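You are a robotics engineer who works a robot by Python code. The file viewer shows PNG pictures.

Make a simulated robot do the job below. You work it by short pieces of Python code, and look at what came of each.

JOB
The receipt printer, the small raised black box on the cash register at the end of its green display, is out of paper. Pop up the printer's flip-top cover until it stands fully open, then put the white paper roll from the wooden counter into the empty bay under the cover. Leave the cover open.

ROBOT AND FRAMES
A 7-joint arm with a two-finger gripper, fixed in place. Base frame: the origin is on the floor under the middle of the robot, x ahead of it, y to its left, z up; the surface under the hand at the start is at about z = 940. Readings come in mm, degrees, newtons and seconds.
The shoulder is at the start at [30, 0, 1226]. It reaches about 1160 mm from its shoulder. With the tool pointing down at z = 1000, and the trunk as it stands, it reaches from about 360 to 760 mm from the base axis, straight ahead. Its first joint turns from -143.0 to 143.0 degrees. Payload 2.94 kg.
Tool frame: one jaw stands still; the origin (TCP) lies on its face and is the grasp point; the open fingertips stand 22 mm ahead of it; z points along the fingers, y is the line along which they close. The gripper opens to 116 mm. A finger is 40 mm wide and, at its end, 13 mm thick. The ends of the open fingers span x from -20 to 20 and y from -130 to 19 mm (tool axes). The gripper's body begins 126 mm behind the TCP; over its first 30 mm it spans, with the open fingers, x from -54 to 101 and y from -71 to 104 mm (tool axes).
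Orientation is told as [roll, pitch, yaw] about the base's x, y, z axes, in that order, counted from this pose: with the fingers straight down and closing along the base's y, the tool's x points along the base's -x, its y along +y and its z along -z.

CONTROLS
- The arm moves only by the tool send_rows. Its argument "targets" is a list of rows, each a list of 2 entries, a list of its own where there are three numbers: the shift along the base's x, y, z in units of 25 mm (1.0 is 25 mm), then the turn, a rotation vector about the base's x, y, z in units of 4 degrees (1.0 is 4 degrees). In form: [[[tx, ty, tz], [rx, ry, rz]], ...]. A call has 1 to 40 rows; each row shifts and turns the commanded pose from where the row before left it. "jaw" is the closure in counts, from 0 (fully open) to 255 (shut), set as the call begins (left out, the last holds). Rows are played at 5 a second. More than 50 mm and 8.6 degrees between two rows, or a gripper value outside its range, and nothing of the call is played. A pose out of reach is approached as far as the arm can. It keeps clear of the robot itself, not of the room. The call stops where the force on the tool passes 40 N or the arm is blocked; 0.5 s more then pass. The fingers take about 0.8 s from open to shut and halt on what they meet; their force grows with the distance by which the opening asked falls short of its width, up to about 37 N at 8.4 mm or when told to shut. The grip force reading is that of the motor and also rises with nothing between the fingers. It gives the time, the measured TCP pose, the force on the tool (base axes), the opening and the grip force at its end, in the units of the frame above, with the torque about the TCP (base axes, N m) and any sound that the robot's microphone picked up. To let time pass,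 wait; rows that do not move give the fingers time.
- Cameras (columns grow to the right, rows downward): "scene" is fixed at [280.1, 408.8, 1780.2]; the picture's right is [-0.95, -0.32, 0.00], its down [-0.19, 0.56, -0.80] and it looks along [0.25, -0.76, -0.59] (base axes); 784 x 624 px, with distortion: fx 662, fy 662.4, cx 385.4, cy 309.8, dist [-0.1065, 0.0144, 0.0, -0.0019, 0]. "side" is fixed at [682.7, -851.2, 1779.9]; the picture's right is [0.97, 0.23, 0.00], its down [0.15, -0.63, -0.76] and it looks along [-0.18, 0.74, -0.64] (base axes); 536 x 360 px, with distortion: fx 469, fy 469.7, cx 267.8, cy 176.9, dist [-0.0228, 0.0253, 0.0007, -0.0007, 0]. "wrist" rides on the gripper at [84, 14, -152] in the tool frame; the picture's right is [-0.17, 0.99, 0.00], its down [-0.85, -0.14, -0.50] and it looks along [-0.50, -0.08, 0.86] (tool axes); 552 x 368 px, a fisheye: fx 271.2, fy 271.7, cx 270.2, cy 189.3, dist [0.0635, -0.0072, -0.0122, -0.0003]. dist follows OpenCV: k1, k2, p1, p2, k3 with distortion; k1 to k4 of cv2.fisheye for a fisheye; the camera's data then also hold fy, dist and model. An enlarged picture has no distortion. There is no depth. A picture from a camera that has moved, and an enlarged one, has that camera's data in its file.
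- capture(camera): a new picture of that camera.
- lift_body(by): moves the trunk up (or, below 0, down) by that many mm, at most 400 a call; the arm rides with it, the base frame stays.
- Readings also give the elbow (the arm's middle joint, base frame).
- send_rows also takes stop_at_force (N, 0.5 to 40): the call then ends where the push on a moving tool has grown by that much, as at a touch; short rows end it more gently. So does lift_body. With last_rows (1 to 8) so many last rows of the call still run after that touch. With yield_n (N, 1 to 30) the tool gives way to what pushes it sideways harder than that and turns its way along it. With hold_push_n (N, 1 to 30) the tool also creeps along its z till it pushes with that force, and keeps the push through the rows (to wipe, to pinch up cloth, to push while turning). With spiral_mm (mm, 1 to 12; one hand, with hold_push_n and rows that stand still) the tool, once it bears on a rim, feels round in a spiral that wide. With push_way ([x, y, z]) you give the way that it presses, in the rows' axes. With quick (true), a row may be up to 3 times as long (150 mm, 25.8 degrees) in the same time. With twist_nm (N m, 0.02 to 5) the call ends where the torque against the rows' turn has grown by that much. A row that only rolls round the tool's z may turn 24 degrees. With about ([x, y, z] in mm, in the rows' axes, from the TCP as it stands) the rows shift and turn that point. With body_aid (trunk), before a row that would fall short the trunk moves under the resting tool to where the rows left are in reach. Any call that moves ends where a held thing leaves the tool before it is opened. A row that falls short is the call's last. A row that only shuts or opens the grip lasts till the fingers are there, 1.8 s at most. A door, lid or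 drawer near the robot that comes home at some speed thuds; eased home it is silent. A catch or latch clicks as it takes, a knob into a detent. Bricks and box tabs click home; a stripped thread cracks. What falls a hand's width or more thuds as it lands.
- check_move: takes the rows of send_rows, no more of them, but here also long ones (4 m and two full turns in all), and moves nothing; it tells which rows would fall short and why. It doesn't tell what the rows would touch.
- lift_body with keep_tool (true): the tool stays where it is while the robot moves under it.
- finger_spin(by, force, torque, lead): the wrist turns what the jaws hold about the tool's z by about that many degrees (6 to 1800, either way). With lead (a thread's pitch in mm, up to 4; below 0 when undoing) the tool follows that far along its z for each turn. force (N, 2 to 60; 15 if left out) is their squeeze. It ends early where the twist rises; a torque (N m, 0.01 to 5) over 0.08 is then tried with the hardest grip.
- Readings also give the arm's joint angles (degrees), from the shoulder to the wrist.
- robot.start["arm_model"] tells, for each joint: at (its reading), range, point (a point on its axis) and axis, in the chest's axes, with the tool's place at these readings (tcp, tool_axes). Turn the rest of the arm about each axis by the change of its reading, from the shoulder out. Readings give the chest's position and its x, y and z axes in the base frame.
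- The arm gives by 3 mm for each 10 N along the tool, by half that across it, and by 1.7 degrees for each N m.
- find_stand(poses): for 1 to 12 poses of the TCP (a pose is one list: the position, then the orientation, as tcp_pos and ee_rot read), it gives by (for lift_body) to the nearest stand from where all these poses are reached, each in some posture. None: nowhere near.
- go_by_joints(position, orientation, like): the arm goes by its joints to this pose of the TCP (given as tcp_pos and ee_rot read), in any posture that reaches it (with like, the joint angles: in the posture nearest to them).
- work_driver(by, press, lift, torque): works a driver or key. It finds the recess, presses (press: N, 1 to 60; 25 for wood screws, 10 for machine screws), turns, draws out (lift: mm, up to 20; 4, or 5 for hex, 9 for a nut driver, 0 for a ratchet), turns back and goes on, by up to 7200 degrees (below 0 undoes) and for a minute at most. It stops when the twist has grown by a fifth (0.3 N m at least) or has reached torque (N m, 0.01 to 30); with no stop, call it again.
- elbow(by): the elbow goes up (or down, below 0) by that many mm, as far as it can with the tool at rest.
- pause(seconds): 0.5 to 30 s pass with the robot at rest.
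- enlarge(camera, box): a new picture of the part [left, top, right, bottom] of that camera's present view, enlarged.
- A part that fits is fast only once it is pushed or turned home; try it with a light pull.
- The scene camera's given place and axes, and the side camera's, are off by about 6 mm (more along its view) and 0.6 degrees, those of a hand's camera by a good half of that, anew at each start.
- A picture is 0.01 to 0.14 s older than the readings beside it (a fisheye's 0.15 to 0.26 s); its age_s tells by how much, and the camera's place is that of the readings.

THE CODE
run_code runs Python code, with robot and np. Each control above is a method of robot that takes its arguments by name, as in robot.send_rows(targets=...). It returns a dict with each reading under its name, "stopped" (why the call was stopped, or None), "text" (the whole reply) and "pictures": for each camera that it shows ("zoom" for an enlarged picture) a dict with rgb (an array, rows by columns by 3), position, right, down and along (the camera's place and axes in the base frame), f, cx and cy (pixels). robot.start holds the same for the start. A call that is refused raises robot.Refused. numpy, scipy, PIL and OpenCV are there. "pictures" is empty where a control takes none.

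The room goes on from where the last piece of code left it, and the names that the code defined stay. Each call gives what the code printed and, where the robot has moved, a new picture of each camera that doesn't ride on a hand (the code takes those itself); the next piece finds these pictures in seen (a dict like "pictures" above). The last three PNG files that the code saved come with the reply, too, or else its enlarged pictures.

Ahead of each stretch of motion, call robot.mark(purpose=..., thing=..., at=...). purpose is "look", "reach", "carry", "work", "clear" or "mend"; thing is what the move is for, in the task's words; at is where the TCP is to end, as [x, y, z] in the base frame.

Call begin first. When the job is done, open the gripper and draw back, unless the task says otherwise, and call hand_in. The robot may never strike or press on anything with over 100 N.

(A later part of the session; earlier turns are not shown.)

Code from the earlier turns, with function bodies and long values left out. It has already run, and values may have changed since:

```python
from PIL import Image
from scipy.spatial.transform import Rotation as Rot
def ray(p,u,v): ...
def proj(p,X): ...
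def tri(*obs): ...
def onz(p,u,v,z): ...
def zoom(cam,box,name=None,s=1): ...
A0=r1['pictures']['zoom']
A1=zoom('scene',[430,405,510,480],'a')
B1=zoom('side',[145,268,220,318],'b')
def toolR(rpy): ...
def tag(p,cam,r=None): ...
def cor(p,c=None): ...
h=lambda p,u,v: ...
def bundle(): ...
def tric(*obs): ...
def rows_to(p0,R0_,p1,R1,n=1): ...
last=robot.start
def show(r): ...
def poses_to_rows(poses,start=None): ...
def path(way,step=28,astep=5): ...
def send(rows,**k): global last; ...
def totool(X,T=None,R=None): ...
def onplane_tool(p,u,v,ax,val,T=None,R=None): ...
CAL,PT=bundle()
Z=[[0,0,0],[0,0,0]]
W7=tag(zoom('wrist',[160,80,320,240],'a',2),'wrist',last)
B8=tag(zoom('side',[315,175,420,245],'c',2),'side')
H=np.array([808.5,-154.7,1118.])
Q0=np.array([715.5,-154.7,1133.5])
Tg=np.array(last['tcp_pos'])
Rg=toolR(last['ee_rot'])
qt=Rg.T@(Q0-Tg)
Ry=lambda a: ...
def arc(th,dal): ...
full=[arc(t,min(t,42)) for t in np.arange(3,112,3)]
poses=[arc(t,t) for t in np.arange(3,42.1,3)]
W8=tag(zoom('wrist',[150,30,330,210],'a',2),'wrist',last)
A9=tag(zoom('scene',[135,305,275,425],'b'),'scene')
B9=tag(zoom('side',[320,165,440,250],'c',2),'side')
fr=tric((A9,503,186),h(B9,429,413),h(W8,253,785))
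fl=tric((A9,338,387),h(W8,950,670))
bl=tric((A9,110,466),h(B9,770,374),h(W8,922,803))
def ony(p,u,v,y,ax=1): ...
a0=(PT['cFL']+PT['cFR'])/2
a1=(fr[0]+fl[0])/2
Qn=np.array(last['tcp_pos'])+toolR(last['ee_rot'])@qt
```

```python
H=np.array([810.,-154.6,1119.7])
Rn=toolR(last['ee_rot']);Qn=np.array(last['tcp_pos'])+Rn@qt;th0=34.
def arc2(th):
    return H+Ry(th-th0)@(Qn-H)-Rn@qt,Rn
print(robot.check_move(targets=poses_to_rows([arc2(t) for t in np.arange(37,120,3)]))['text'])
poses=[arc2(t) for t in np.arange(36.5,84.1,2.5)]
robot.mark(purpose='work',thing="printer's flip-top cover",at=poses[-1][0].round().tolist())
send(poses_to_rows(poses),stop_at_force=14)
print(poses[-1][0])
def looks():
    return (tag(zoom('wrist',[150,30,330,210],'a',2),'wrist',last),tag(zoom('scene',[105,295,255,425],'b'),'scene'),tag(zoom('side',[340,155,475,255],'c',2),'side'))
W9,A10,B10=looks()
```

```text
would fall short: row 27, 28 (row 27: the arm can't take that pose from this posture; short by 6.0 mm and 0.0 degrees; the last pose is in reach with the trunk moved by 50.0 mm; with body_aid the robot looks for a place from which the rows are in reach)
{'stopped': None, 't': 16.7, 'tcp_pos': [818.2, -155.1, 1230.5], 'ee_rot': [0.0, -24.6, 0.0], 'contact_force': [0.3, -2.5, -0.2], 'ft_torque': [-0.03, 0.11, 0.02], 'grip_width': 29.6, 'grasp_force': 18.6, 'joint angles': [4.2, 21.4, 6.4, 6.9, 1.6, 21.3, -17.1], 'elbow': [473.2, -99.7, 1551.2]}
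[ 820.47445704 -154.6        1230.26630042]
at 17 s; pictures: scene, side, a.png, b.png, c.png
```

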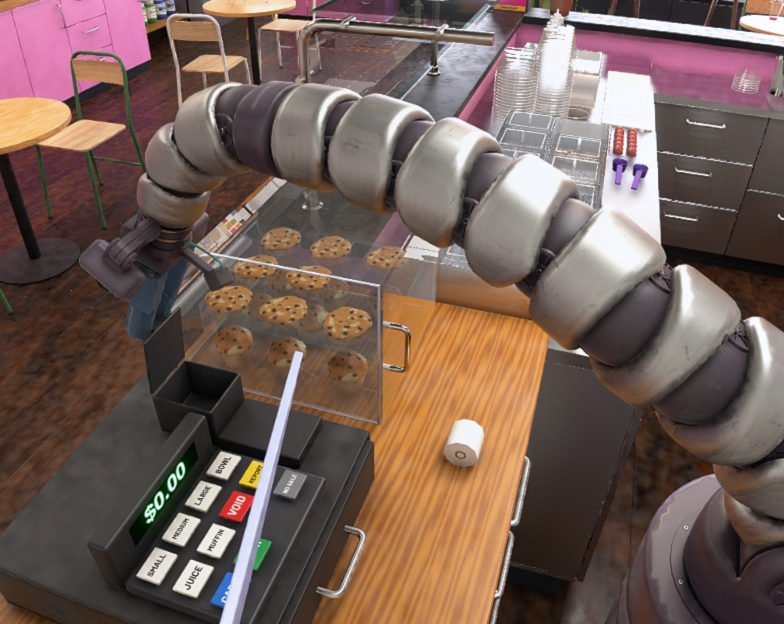

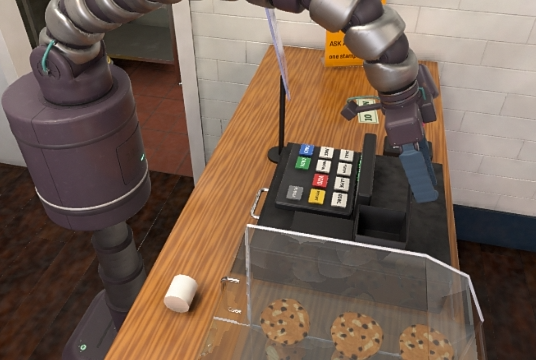

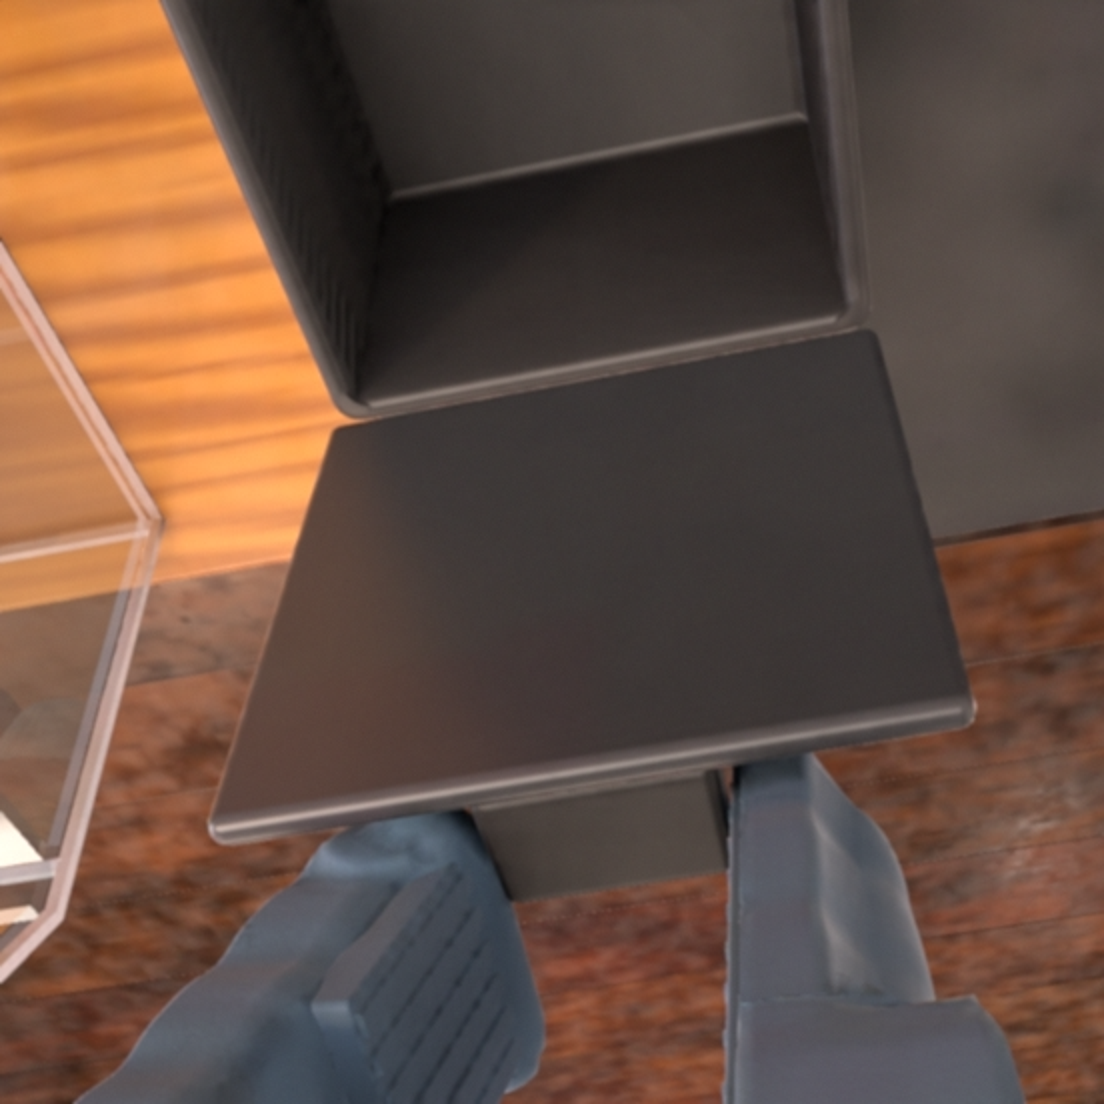

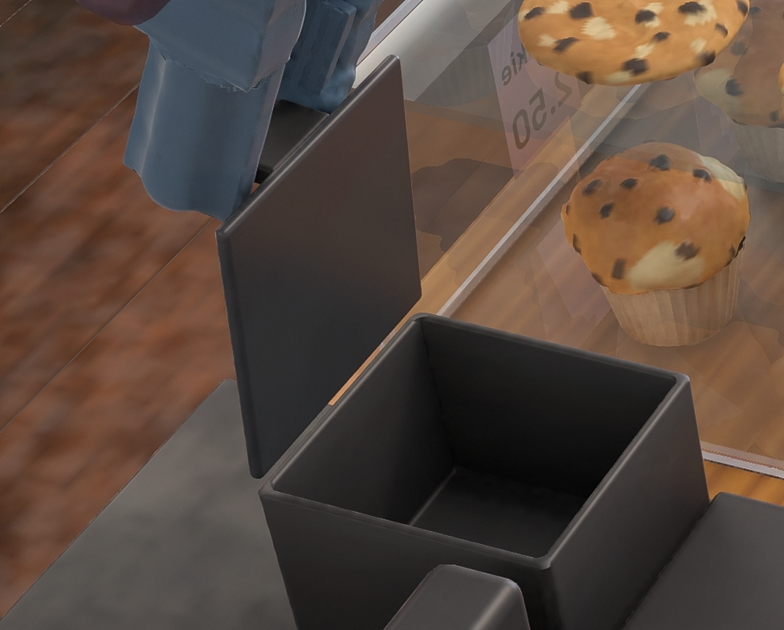

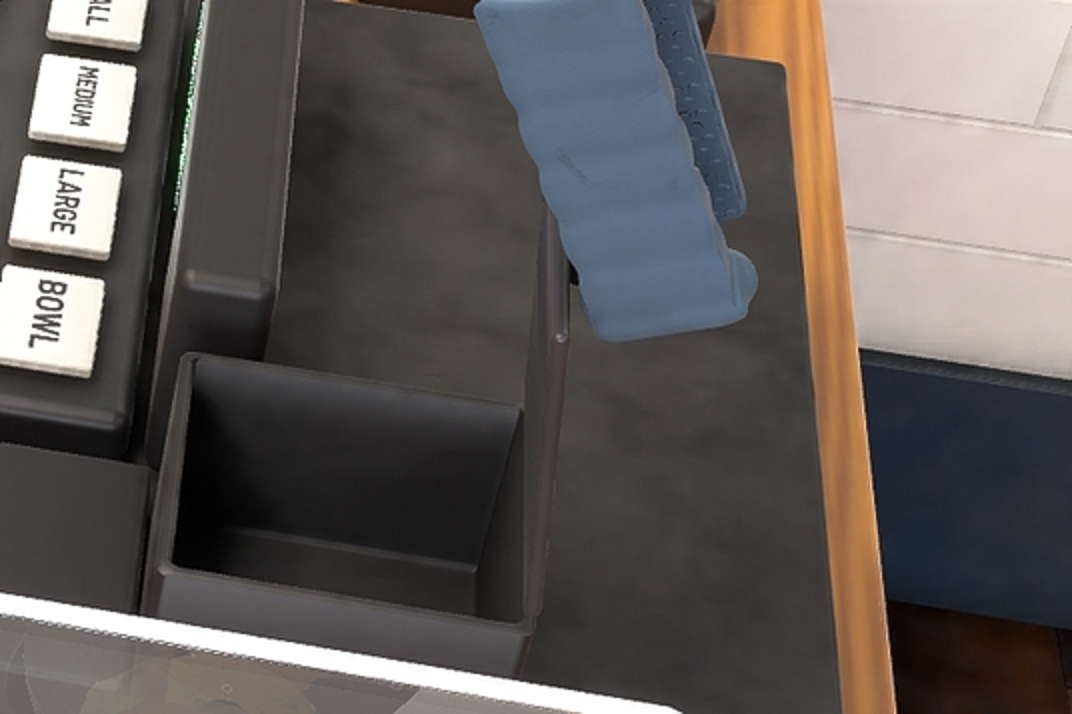

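```python
fr=tric((A10,394,58),h(B10,562,339),h(W9,217,832));fl=tric((A10,222,234),h(W9,968,712))
a=(fr[0]+fl[0])/2;d=a-H;print(fr,fl,np.hypot(d[0],d[2]),np.degrees(np.arctan2(d[2],-d[0])))
print('floor BL',tric(h(B10,477,568),h(W9,805,120)),'floor BR',tric((A10,455,468),h(W9,390,196)))
print('inner BL',tric((A10,272,488),h(B10,518,409),h(W9,845,317)),'inner BR',tric((A10,421,319),h(B10,524,622),h(W9,358,402)))
Rn=toolR(last['ee_rot']);Qn=np.array(last['tcp_pos'])+Rn@qt;th0=83.
poses=[arc2(t) for t in np.arange(84.5,112,1.25)]
rows=poses_to_rows(poses);print(robot.check_move(targets=rows)['text'])
robot.mark(purpose='work',thing="printer's flip-top cover",at=poses[-1][0].round().tolist())
send(rows,stop_at_force=7)
print(poses[-1][0])
W10,A11,B11=looks()
```

```text
(array([ 795.6, -214.9, 1219.4]), [1.0, 0.5, 1.1]) (array([ 797. , -128.5, 1217.4]), [0.4, 0.4]) 99.64627439096762 82.09758333724768
floor BL (array([ 804.3, -132.6, 1053.9]), [0.6, 0.6]) floor BR (array([ 807.3, -213. , 1046. ]), [0.2, 0.2])
inner BL (array([ 805.3, -130.5, 1116.2]), [1.8, 1.6, 2.7]) inner BR (array([ 806.1, -211.7, 1115.5]), [1.6, 0.7, 1.5])
every row is in reach
{'stopped': "stopped in row 15: the force on the tool changed by as much as was asked; the commanded pose now lies on the row's line, as far along as the tool got", 't': 20.3, 'tcp_pos': [845.6, -154.2, 1225.5], 'ee_rot': [0.1, -24.5, -0.3], 'contact_force': [-3.2, -1.4, -0.1], 'ft_torque': [0.0, 0.04, 0.03], 'grip_width': 29.6, 'grasp_force': 17.9, 'joint angles': [4.3, 24.7, 5.8, 1.9, 3.6, 24.7, -16.1], 'elbow': [496.6, -97.3, 1516.5]}
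[ 863.21640855 -155.1        1218.58693461]
at 20 s; pictures: scene, side, a.png, b.png, c.png
```

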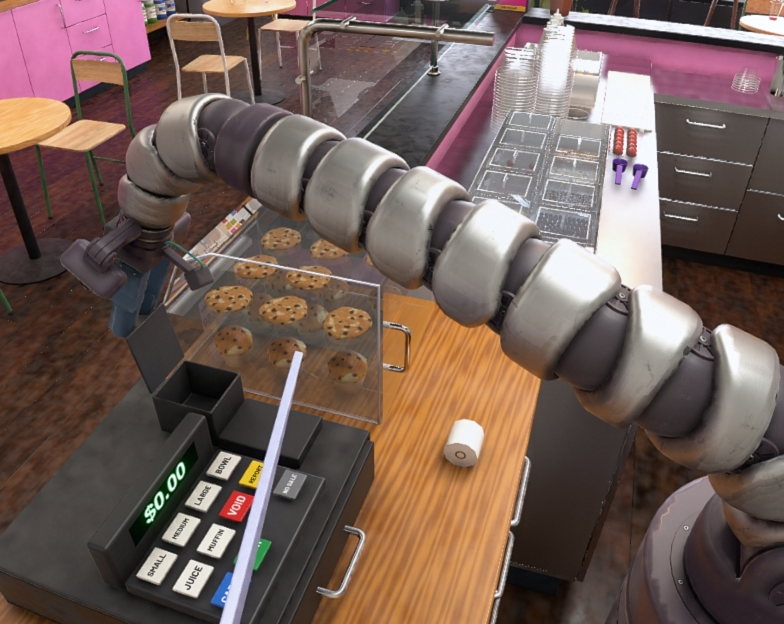

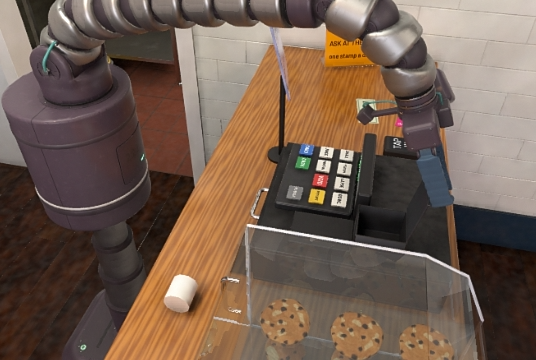

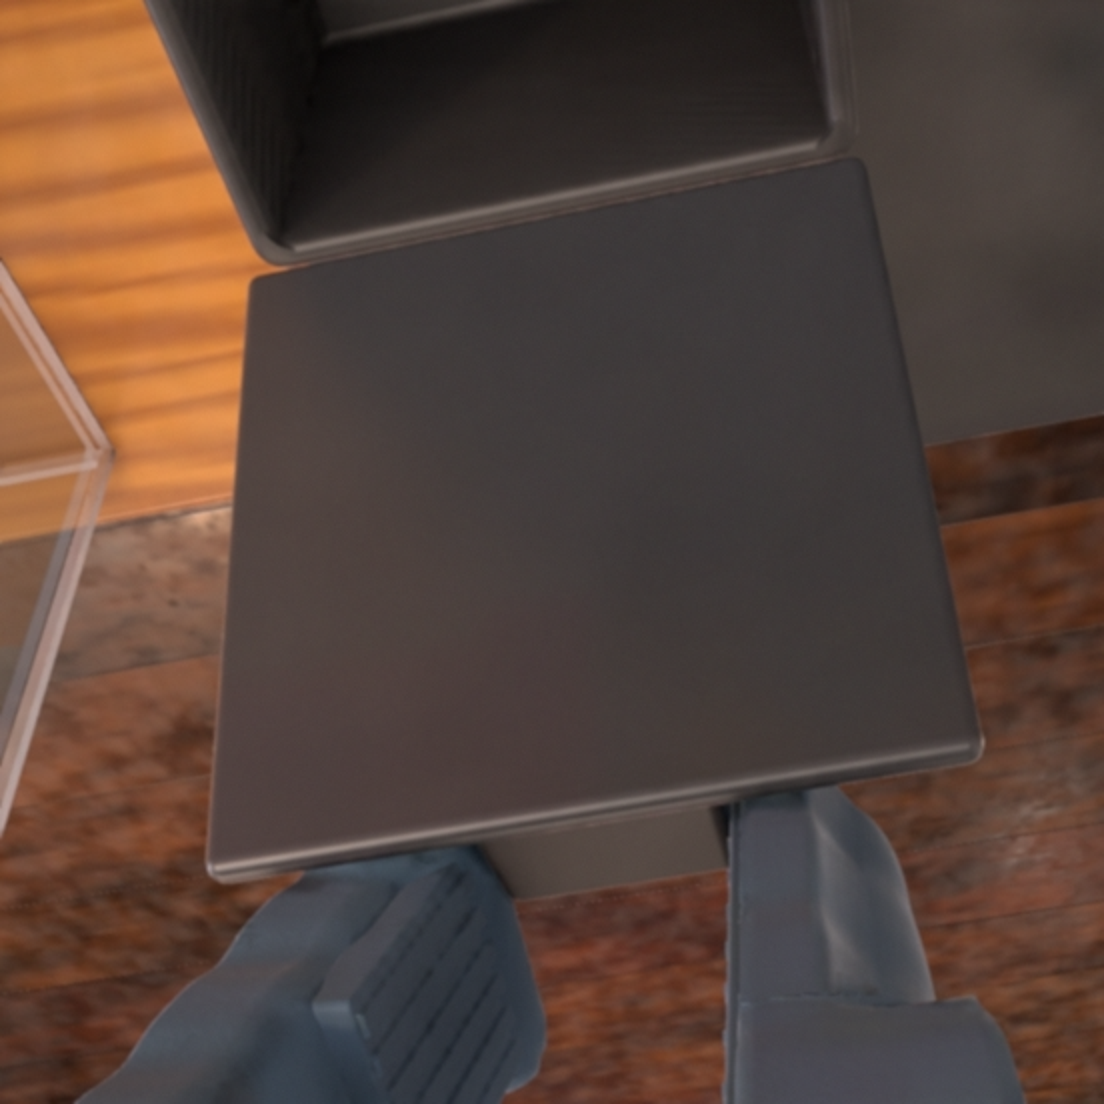

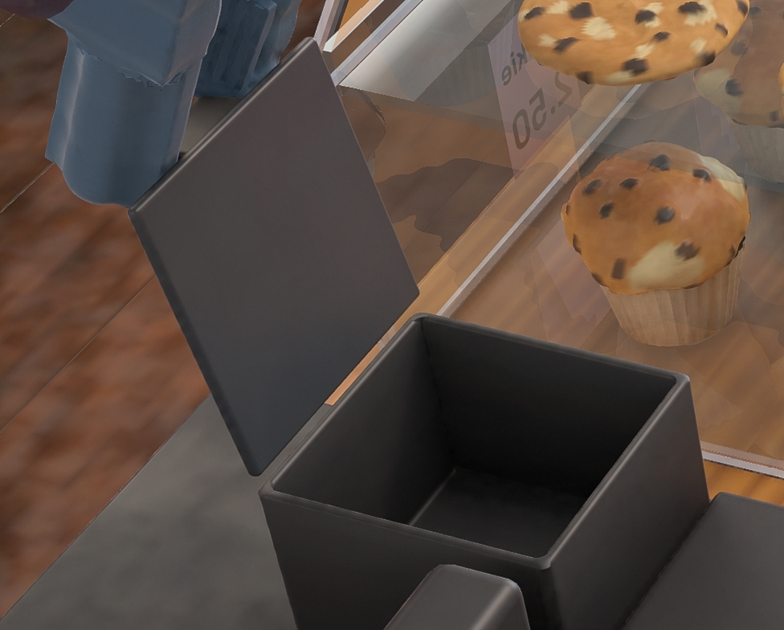

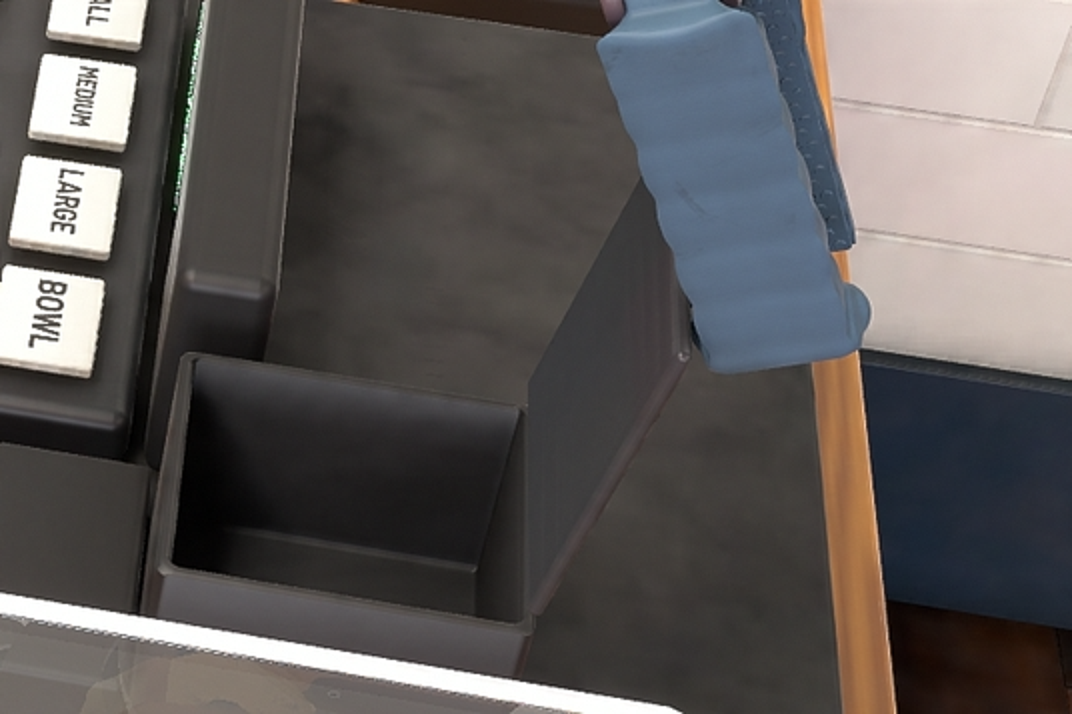

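```python
fr=tric((A11,312,40),h(B11,684,357),h(W10,214,872));fl=tric((A11,133,212),h(W10,979,748))
a=(fr[0]+fl[0])/2;d=a-H;print(fr,fl,np.hypot(d[0],d[2]),np.degrees(np.arctan2(d[2],-d[0])))
last=robot.pause(seconds=0.5);show(last)
print('hinge torque',np.cross((np.array(last['tcp_pos'])-H)/1000,last['contact_force'])+last['ft_torque'])
```

```text
(array([ 824.5, -213.9, 1219.1]), [0.6, 0.3, 0.3]) (array([ 823.7, -125.9, 1219.9]), [0.2, 0.2]) 100.79112064065957 98.04167060528711
{'stopped': None, 't': 20.8, 'tcp_pos': [845.6, -154.2, 1225.5], 'ee_rot': [0.2, -24.5, -0.3], 'contact_force': [-3.4, -0.5, -0.3], 'ft_torque': [-0.09, 0.06, -0.09], 'grip_width': 29.6, 'grasp_force': 18.1, 'joint angles': [4.3, 24.8, 5.8, 1.7, 3.7, 24.9, -16.0], 'elbow': [495.0, -100.2, 1512.9]}
hinge torque [-0.03722 -0.28904 -0.10644]
at 21 s; pictures: scene, side
```

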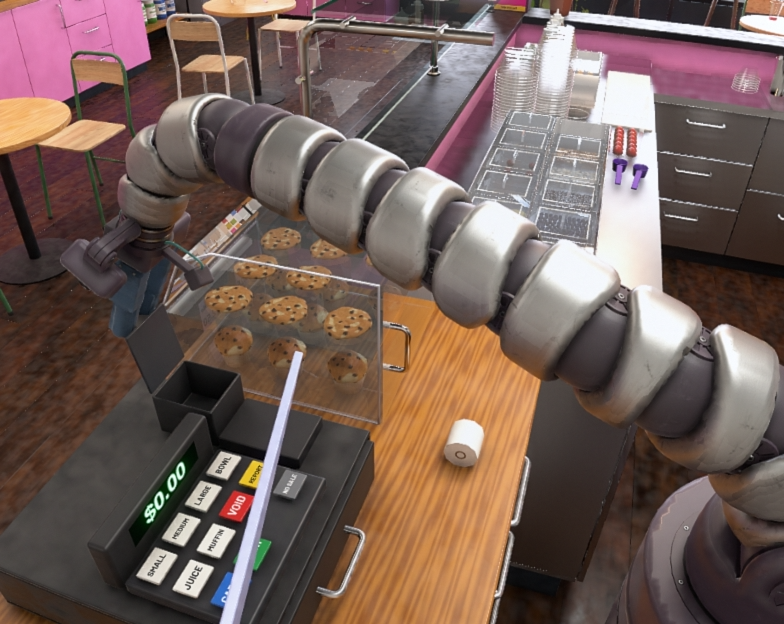

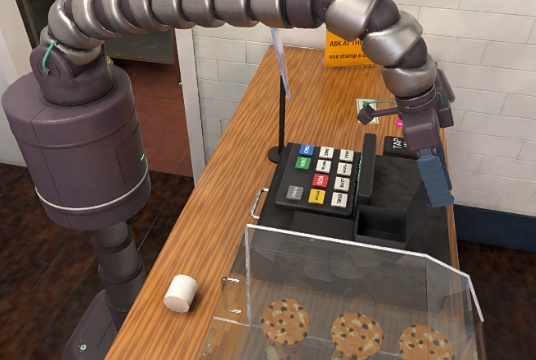

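```python
way=[([842,-152,1272],[0,-25,0]),([740,-160,1285],[0,-21,0]),([540,-215,1230],[0,-13,0]),([400,-282,1110],[0,-8,0]),([374,-291,1055],[0,-7,0])]
print(robot.find_stand(poses=[[756,-144,1125,0,-7,0],[752,-144,1200,0,-7,0],[380,-293,1000,0,-7,0]])['text'])
rows=path(way,step=30);print(len(rows),robot.check_move(targets=rows)['text'])
robot.mark(purpose='clear',thing="printer's flip-top cover",at=[843,-152,1268])
send([Z,Z,[[0,.04,0],[0,0,0]],[[0,.04,.08],[0,0,0]],[[0,0,.3],[0,0,0]],[[-.04,0,.6],[0,0,0]],[[-.06,0,.7],[0,0,0]]],jaw=105)
A12=tag(zoom('scene',[105,295,255,425],'b'),'scene')
rows=path(way[1:],step=30);c=robot.check_move(targets=rows);print(len(rows),c['text'])
if last['stopped'] is None and 'every row' in c['text']:
    robot.mark(purpose='reach',thing='white paper roll',at=[379,-294,1003])
    send(rows)
    W11=tag(robot.capture(camera='wrist')['pictures']['wrist'],'wrist',last)
    Image.fromarray(W11['rgb']).resize((1104,736),Image.BICUBIC).save('a.png')
    W12=tag(zoom('wrist',[150,30,330,210],'c',2),'wrist',last)
```

```text
by: 0.0
28 every row is in reach
{'stopped': None, 't': 24.7, 'tcp_pos': [843.0, -152.1, 1269.4], 'ee_rot': [0.1, -24.6, -0.4], 'contact_force': [-0.4, -0.2, 0.7], 'ft_torque': [-0.02, 0.04, -0.06], 'grip_width': 68.2, 'grasp_force': 0.0, 'joint angles': [4.8, 24.6, 5.3, -0.1, 3.6, 27.4, -15.0], 'elbow': [491.7, -96.3, 1528.0]}
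26 every row is in reach
{'stopped': None, 't': 30.8, 'tcp_pos': [374.3, -292.9, 1053.5], 'ee_rot': [0.2, -7.4, 0.3], 'contact_force': [0.4, 0.2, -0.3], 'ft_torque': [-0.02, 0.02, 0.01], 'grip_width': 68.2, 'grasp_force': 0.0, 'joint angles': [41.1, 12.5, 7.9, 30.6, -25.0, 5.2, -27.7], 'elbow': [255.2, -270.4, 1566.3]}
at 31 s; pictures: scene, side, b.png, a.png, c.png
```

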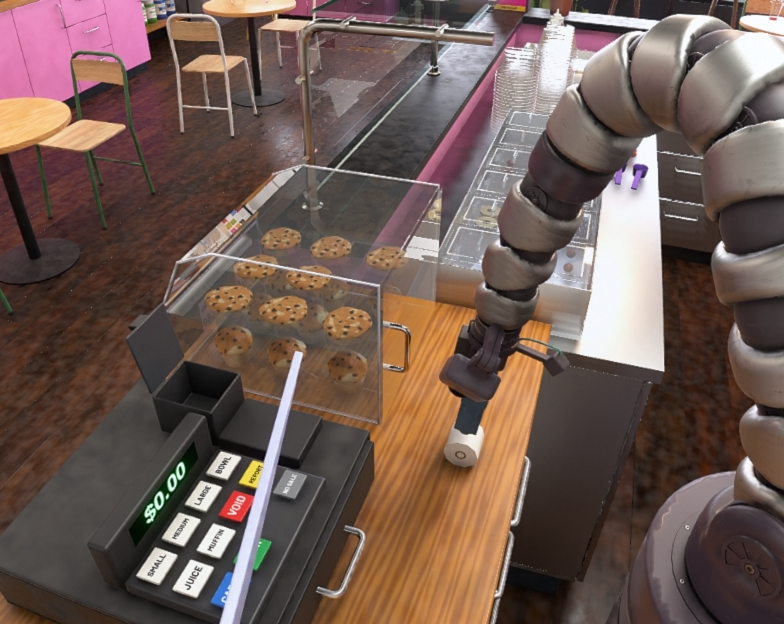

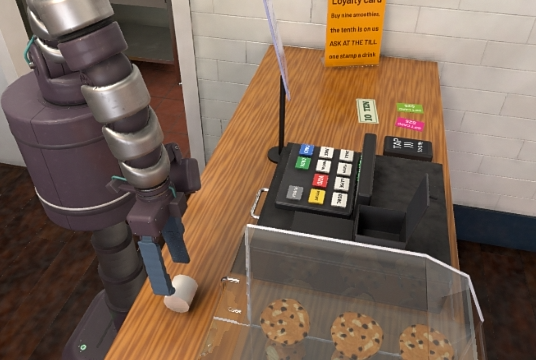

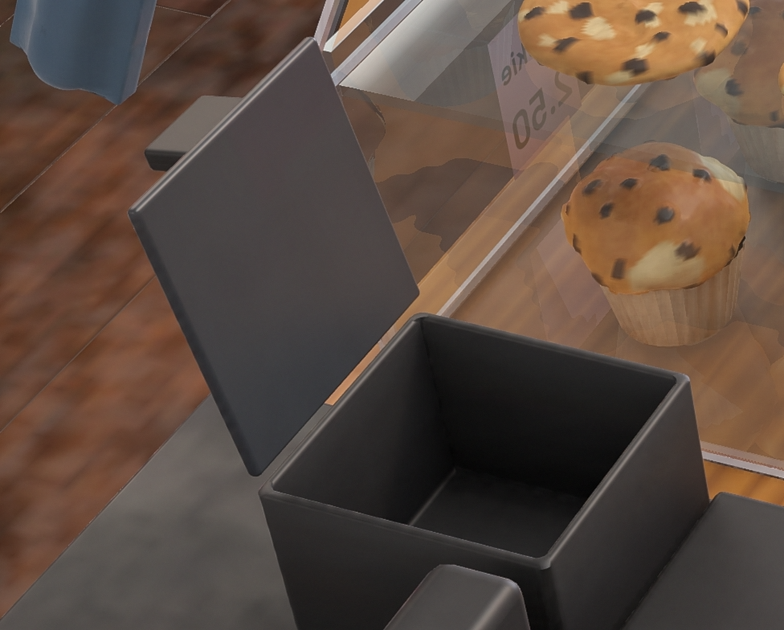

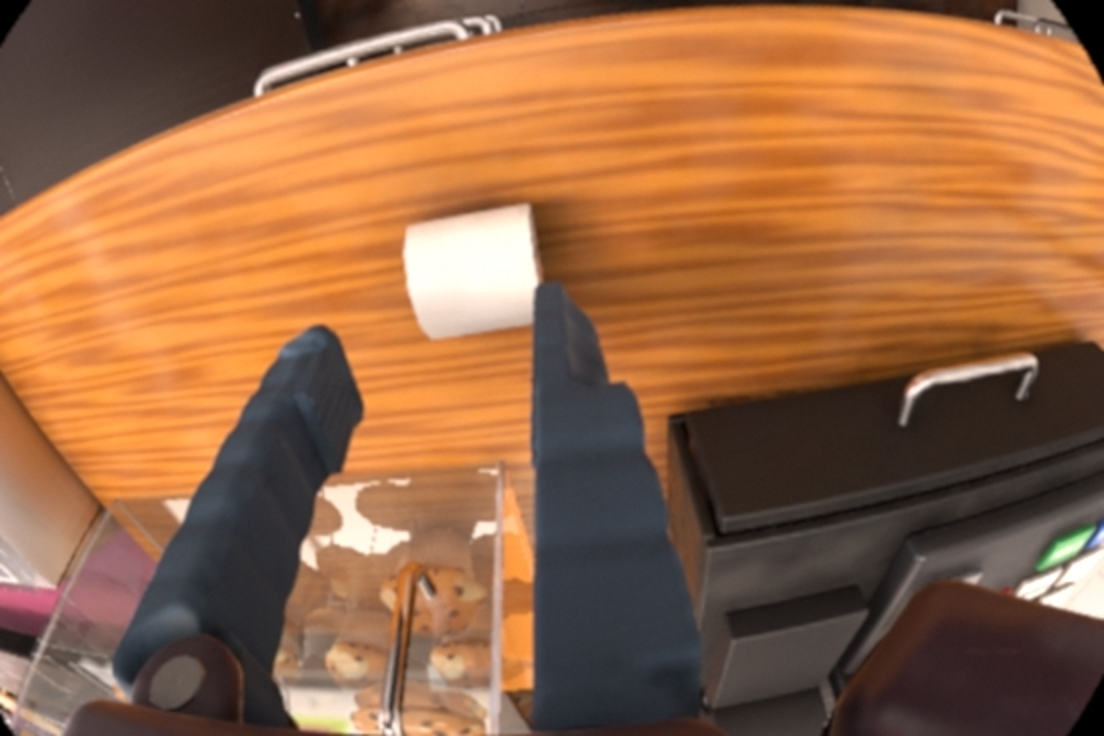

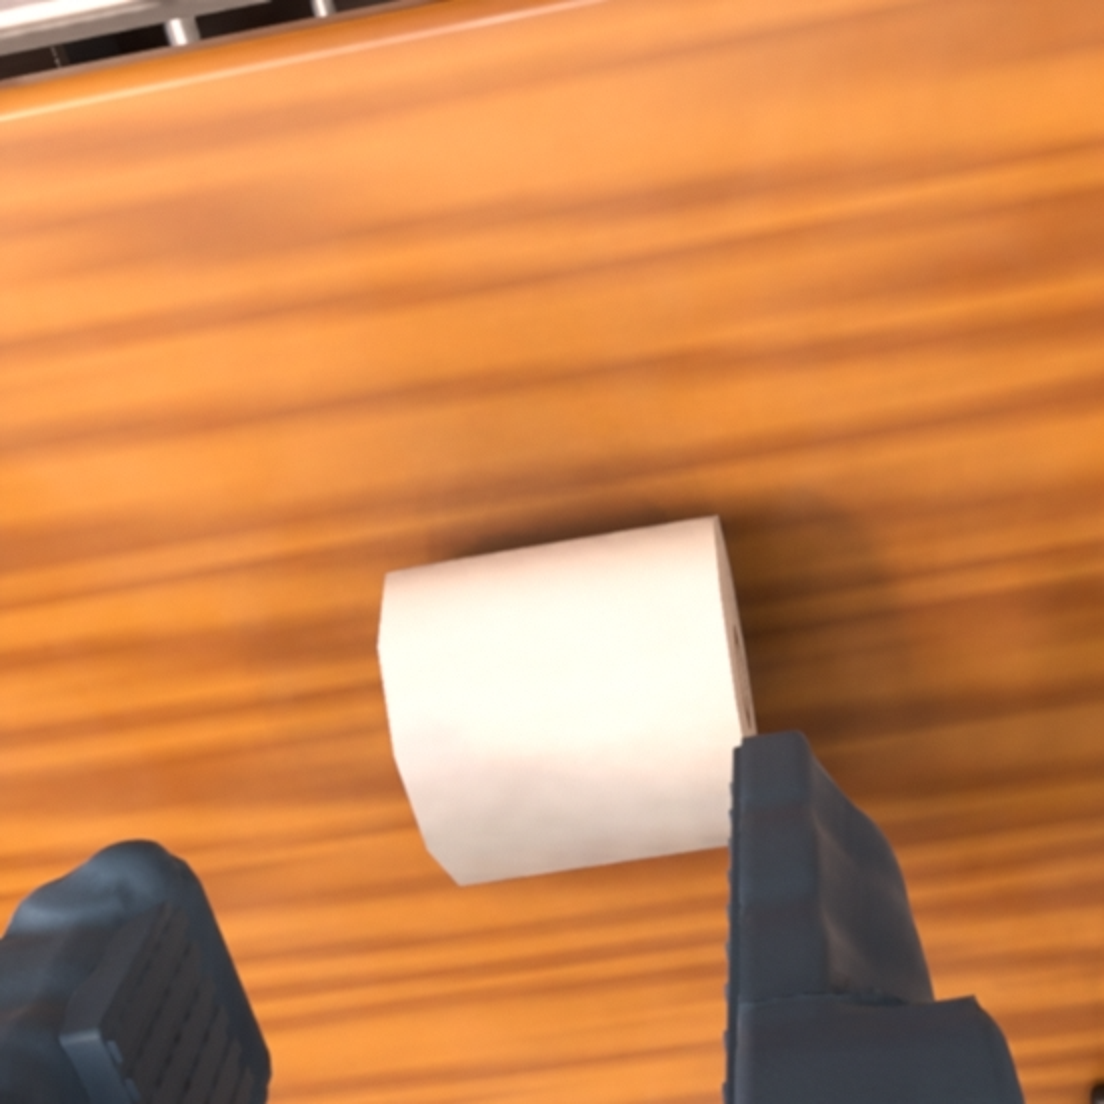

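```python
T2=np.array(last['tcp_pos']);R2=toolR(last['ee_rot'])
print('near equator +y',onz(cor(W12),*h(W12,718,515)[1:],968.5),tric(h(W12,718,515),(A1,454,450)))
print('near equator -y',onz(cor(W12),*h(W12,386,574)[1:],968.5),tric(h(W12,386,574),(A1,508,252),(B1,132,239)))
print('far equator -y',onz(cor(W12),*h(W12,460,886)[1:],968.5),tric(h(W12,460,886),(B1,316,277)))
for nm,uv,x in (('fixed edge',(800,732),17),('bulge tip',(868,817),0),('bulge2',(900,865),0),('bulge3',(920,940),0),('bulge4',(933,1000),0),('lip tip',(140,840),16),('lip in',(195,880),12),('lip back',(95,855),16),('back tip',(22,898),17),('back',(3,935),17),('pad',(165,905),14),('pad rear',(98,1035),14)):
    print(nm,onplane_tool(*h(W12,*uv),0,x,T2,R2))
B12=tag(zoom('side',[125,235,230,320],'a',2),'side')
A13=tag(zoom('scene',[420,385,520,475],'b'),'scene')
```

```text
near equator +y [ 353.1 -294.2  968.5] (array([ 351.9, -293.9,  970.4]), [0.6, 0.6])
near equator -y [ 353.7 -349.3  968.5] (array([ 352.4, -348.8,  969.2]), [1.0, 0.7, 0.5])
far equator -y [ 414.6 -354.4  968.5] (array([ 410. , -352.4,  975.4]), [0.4, 0.4])
fixed edge [17.   7.6 18.3]
bulge tip [ 0.  14.8 27.4]
bulge2 [-0.  17.7 11. ]
bulge3 [ 0.  18.1 -9.3]
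bulge4 [  0.   18.1 -22.8]
lip tip [ 16.  -81.2  19.8]
lip in [ 12.  -72.6  12.9]
lip back [ 16.  -86.3  16.9]
back tip [ 17.  -89.8   3.5]
back [ 17.  -87.3  -6.9]
pad [ 14.  -71.8   1.6]
pad rear [ 14.  -67.6 -29.3]
at 31 s; pictures: a.png, b.png
```

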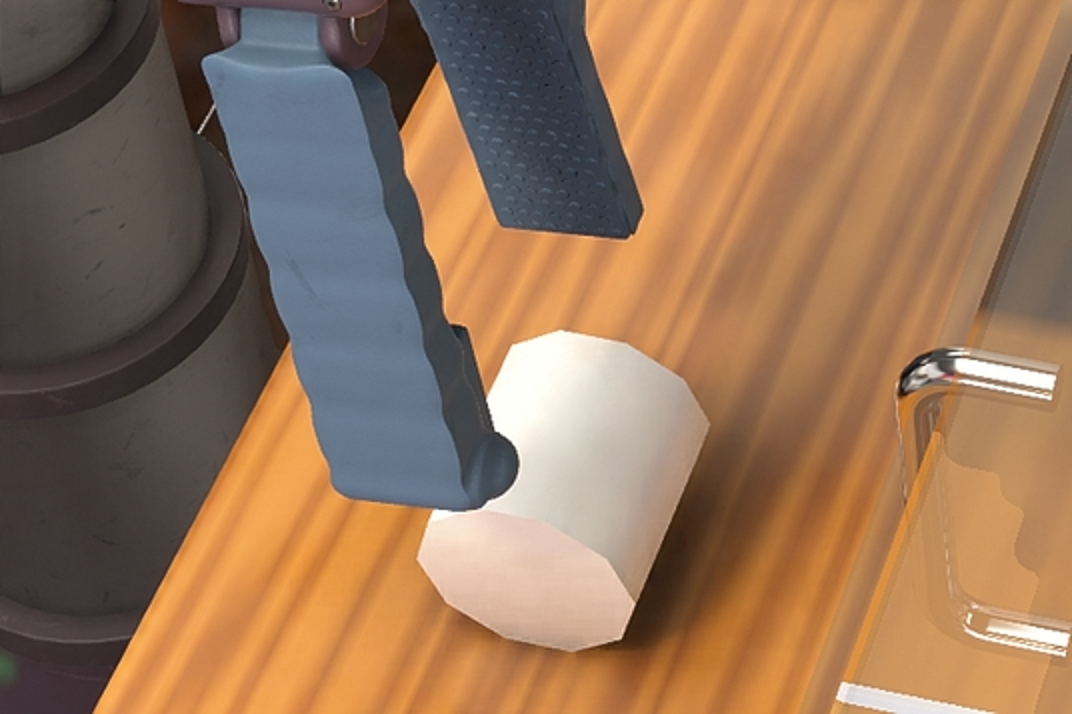

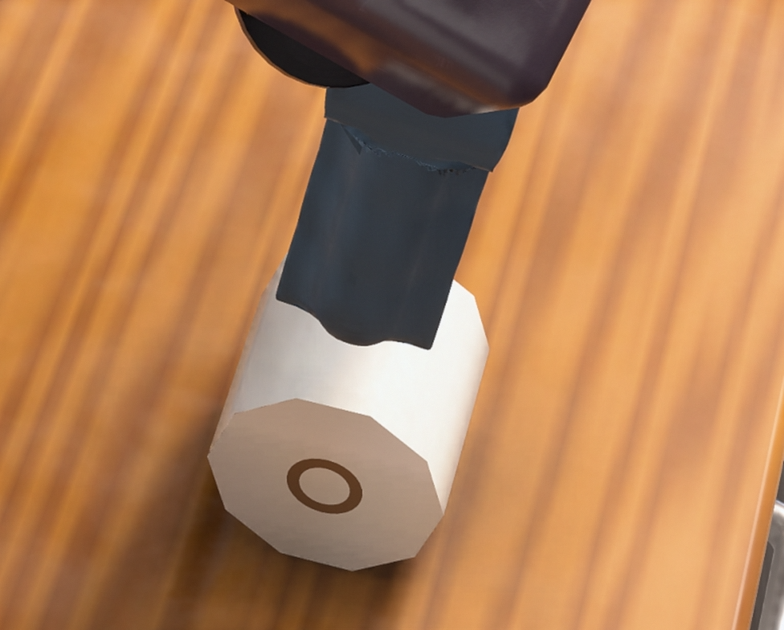

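```python
rows=path([([377,-290.5,1025],[0,-7,0]),([378.5,-291,1003.5],[0,-7,0])],step=9)
send(rows,stop_at_force=5)
W13=tag(zoom('wrist',[150,30,330,210],'a',2),'wrist',last)
A13=tag(zoom('scene',[420,385,520,475],'b'),'scene')
B12=tag(zoom('side',[135,255,225,320],'c',2),'side')
```

```text
{'stopped': None, 't': 33.4, 'tcp_pos': [378.0, -290.4, 1003.7], 'ee_rot': [-0.1, -6.8, -0.1], 'contact_force': [0.2, -0.4, -0.8], 'ft_torque': [0.01, 0.01, -0.02], 'grip_width': 68.2, 'grasp_force': 0.0, 'joint angles': [40.5, 15.1, 6.2, 30.4, -24.6, 2.8, -25.5], 'elbow': [285.8, -272.9, 1526.7]}
at 33 s; pictures: scene, side, a.png, b.png, c.png
```

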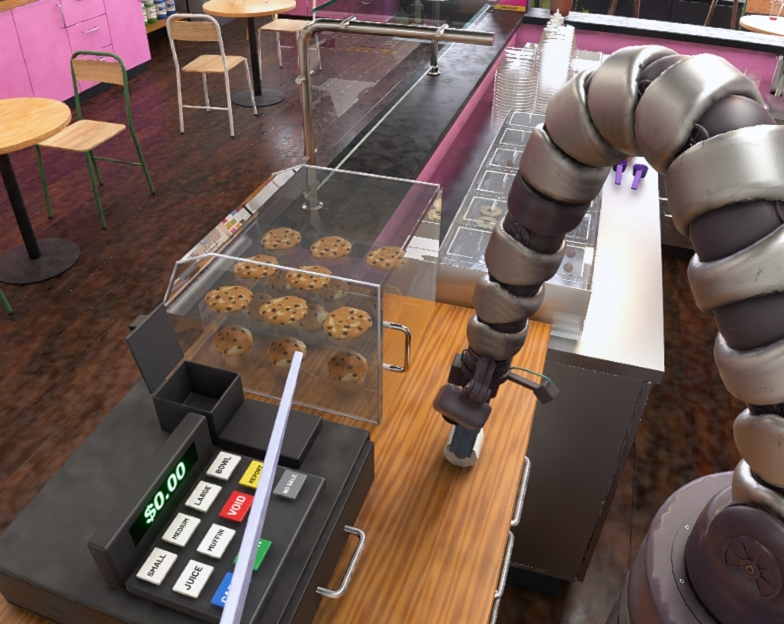

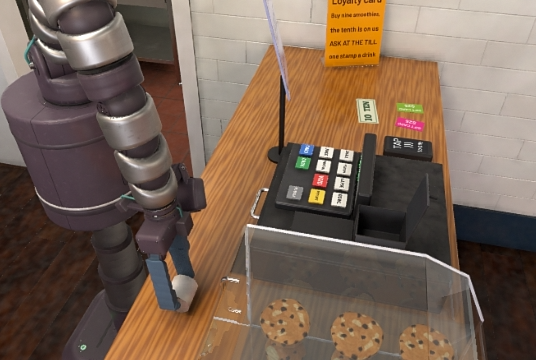

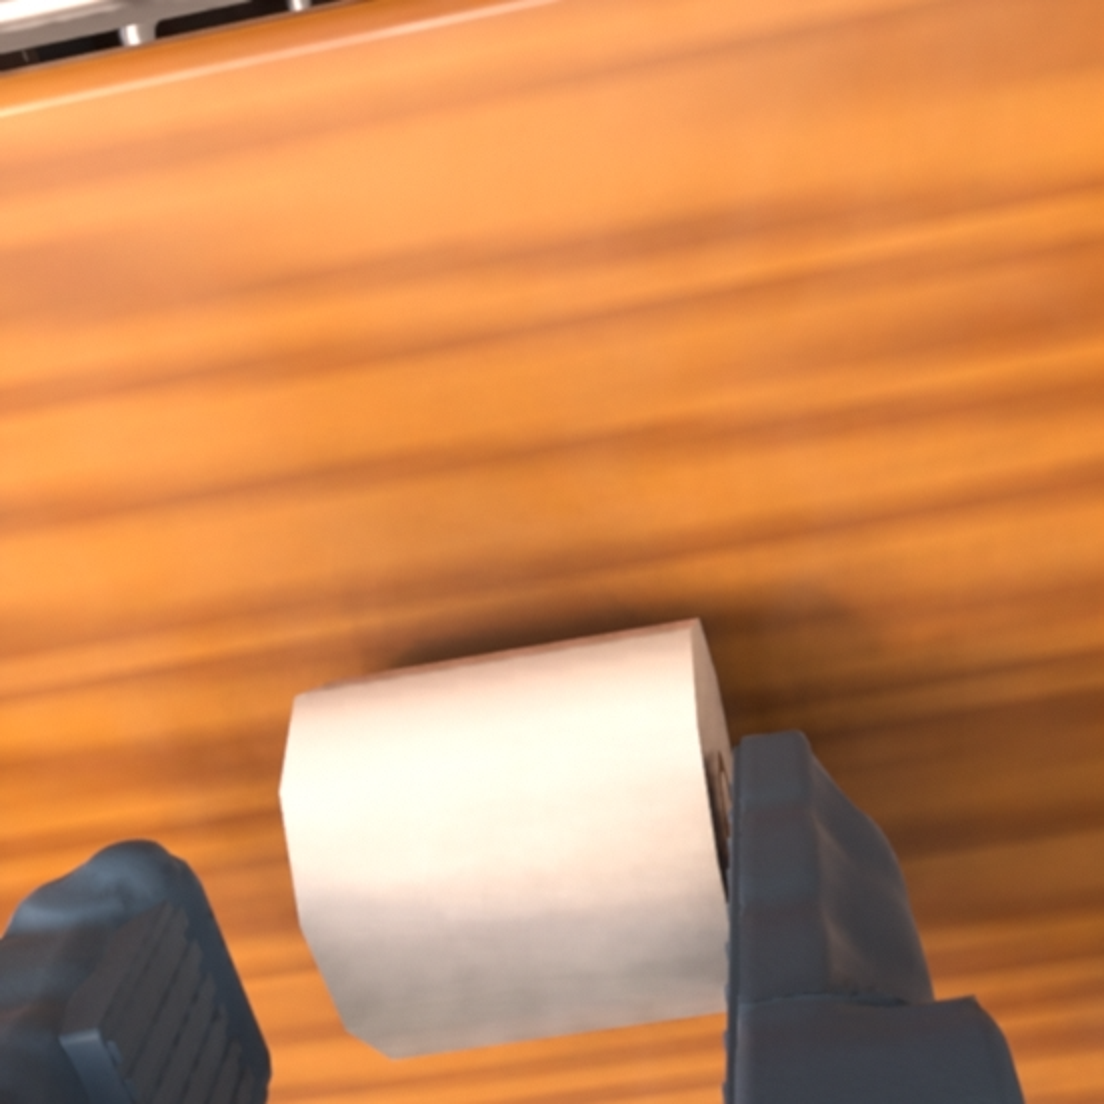

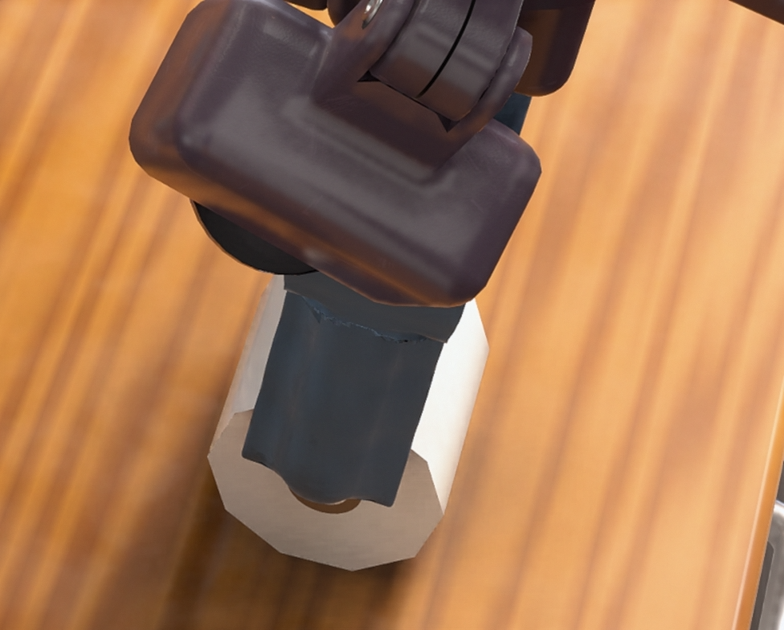

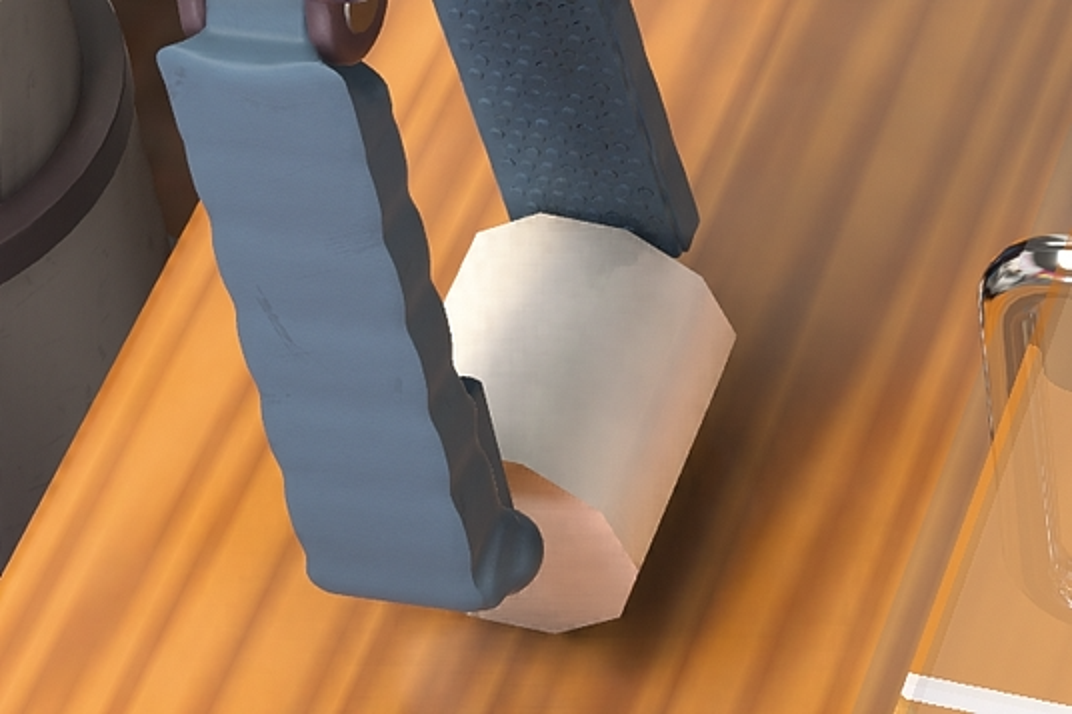

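```python
send([[[.02,-1.5/25,-.4/25],[0,0,0]]]*2+[Z]*2,jaw=149)
W13=tag(zoom('wrist',[150,50,330,230],'a',2),'wrist',last)
B12=tag(zoom('side',[135,255,225,320],'c',2),'side')
```

```text
{'stopped': None, 't': 34.8, 'tcp_pos': [379.7, -293.0, 1004.0], 'ee_rot': [0.2, -7.0, -0.1], 'contact_force': [0.2, 0.9, 2.2], 'ft_torque': [0.13, -0.01, 0.0], 'grip_width': 53.1, 'grasp_force': 21.9, 'joint angles': [40.5, 15.2, 6.8, 30.1, -25.1, 3.2, -26.0], 'elbow': [287.9, -279.5, 1523.9]}
at 35 s; pictures: scene, side, a.png, c.png
```

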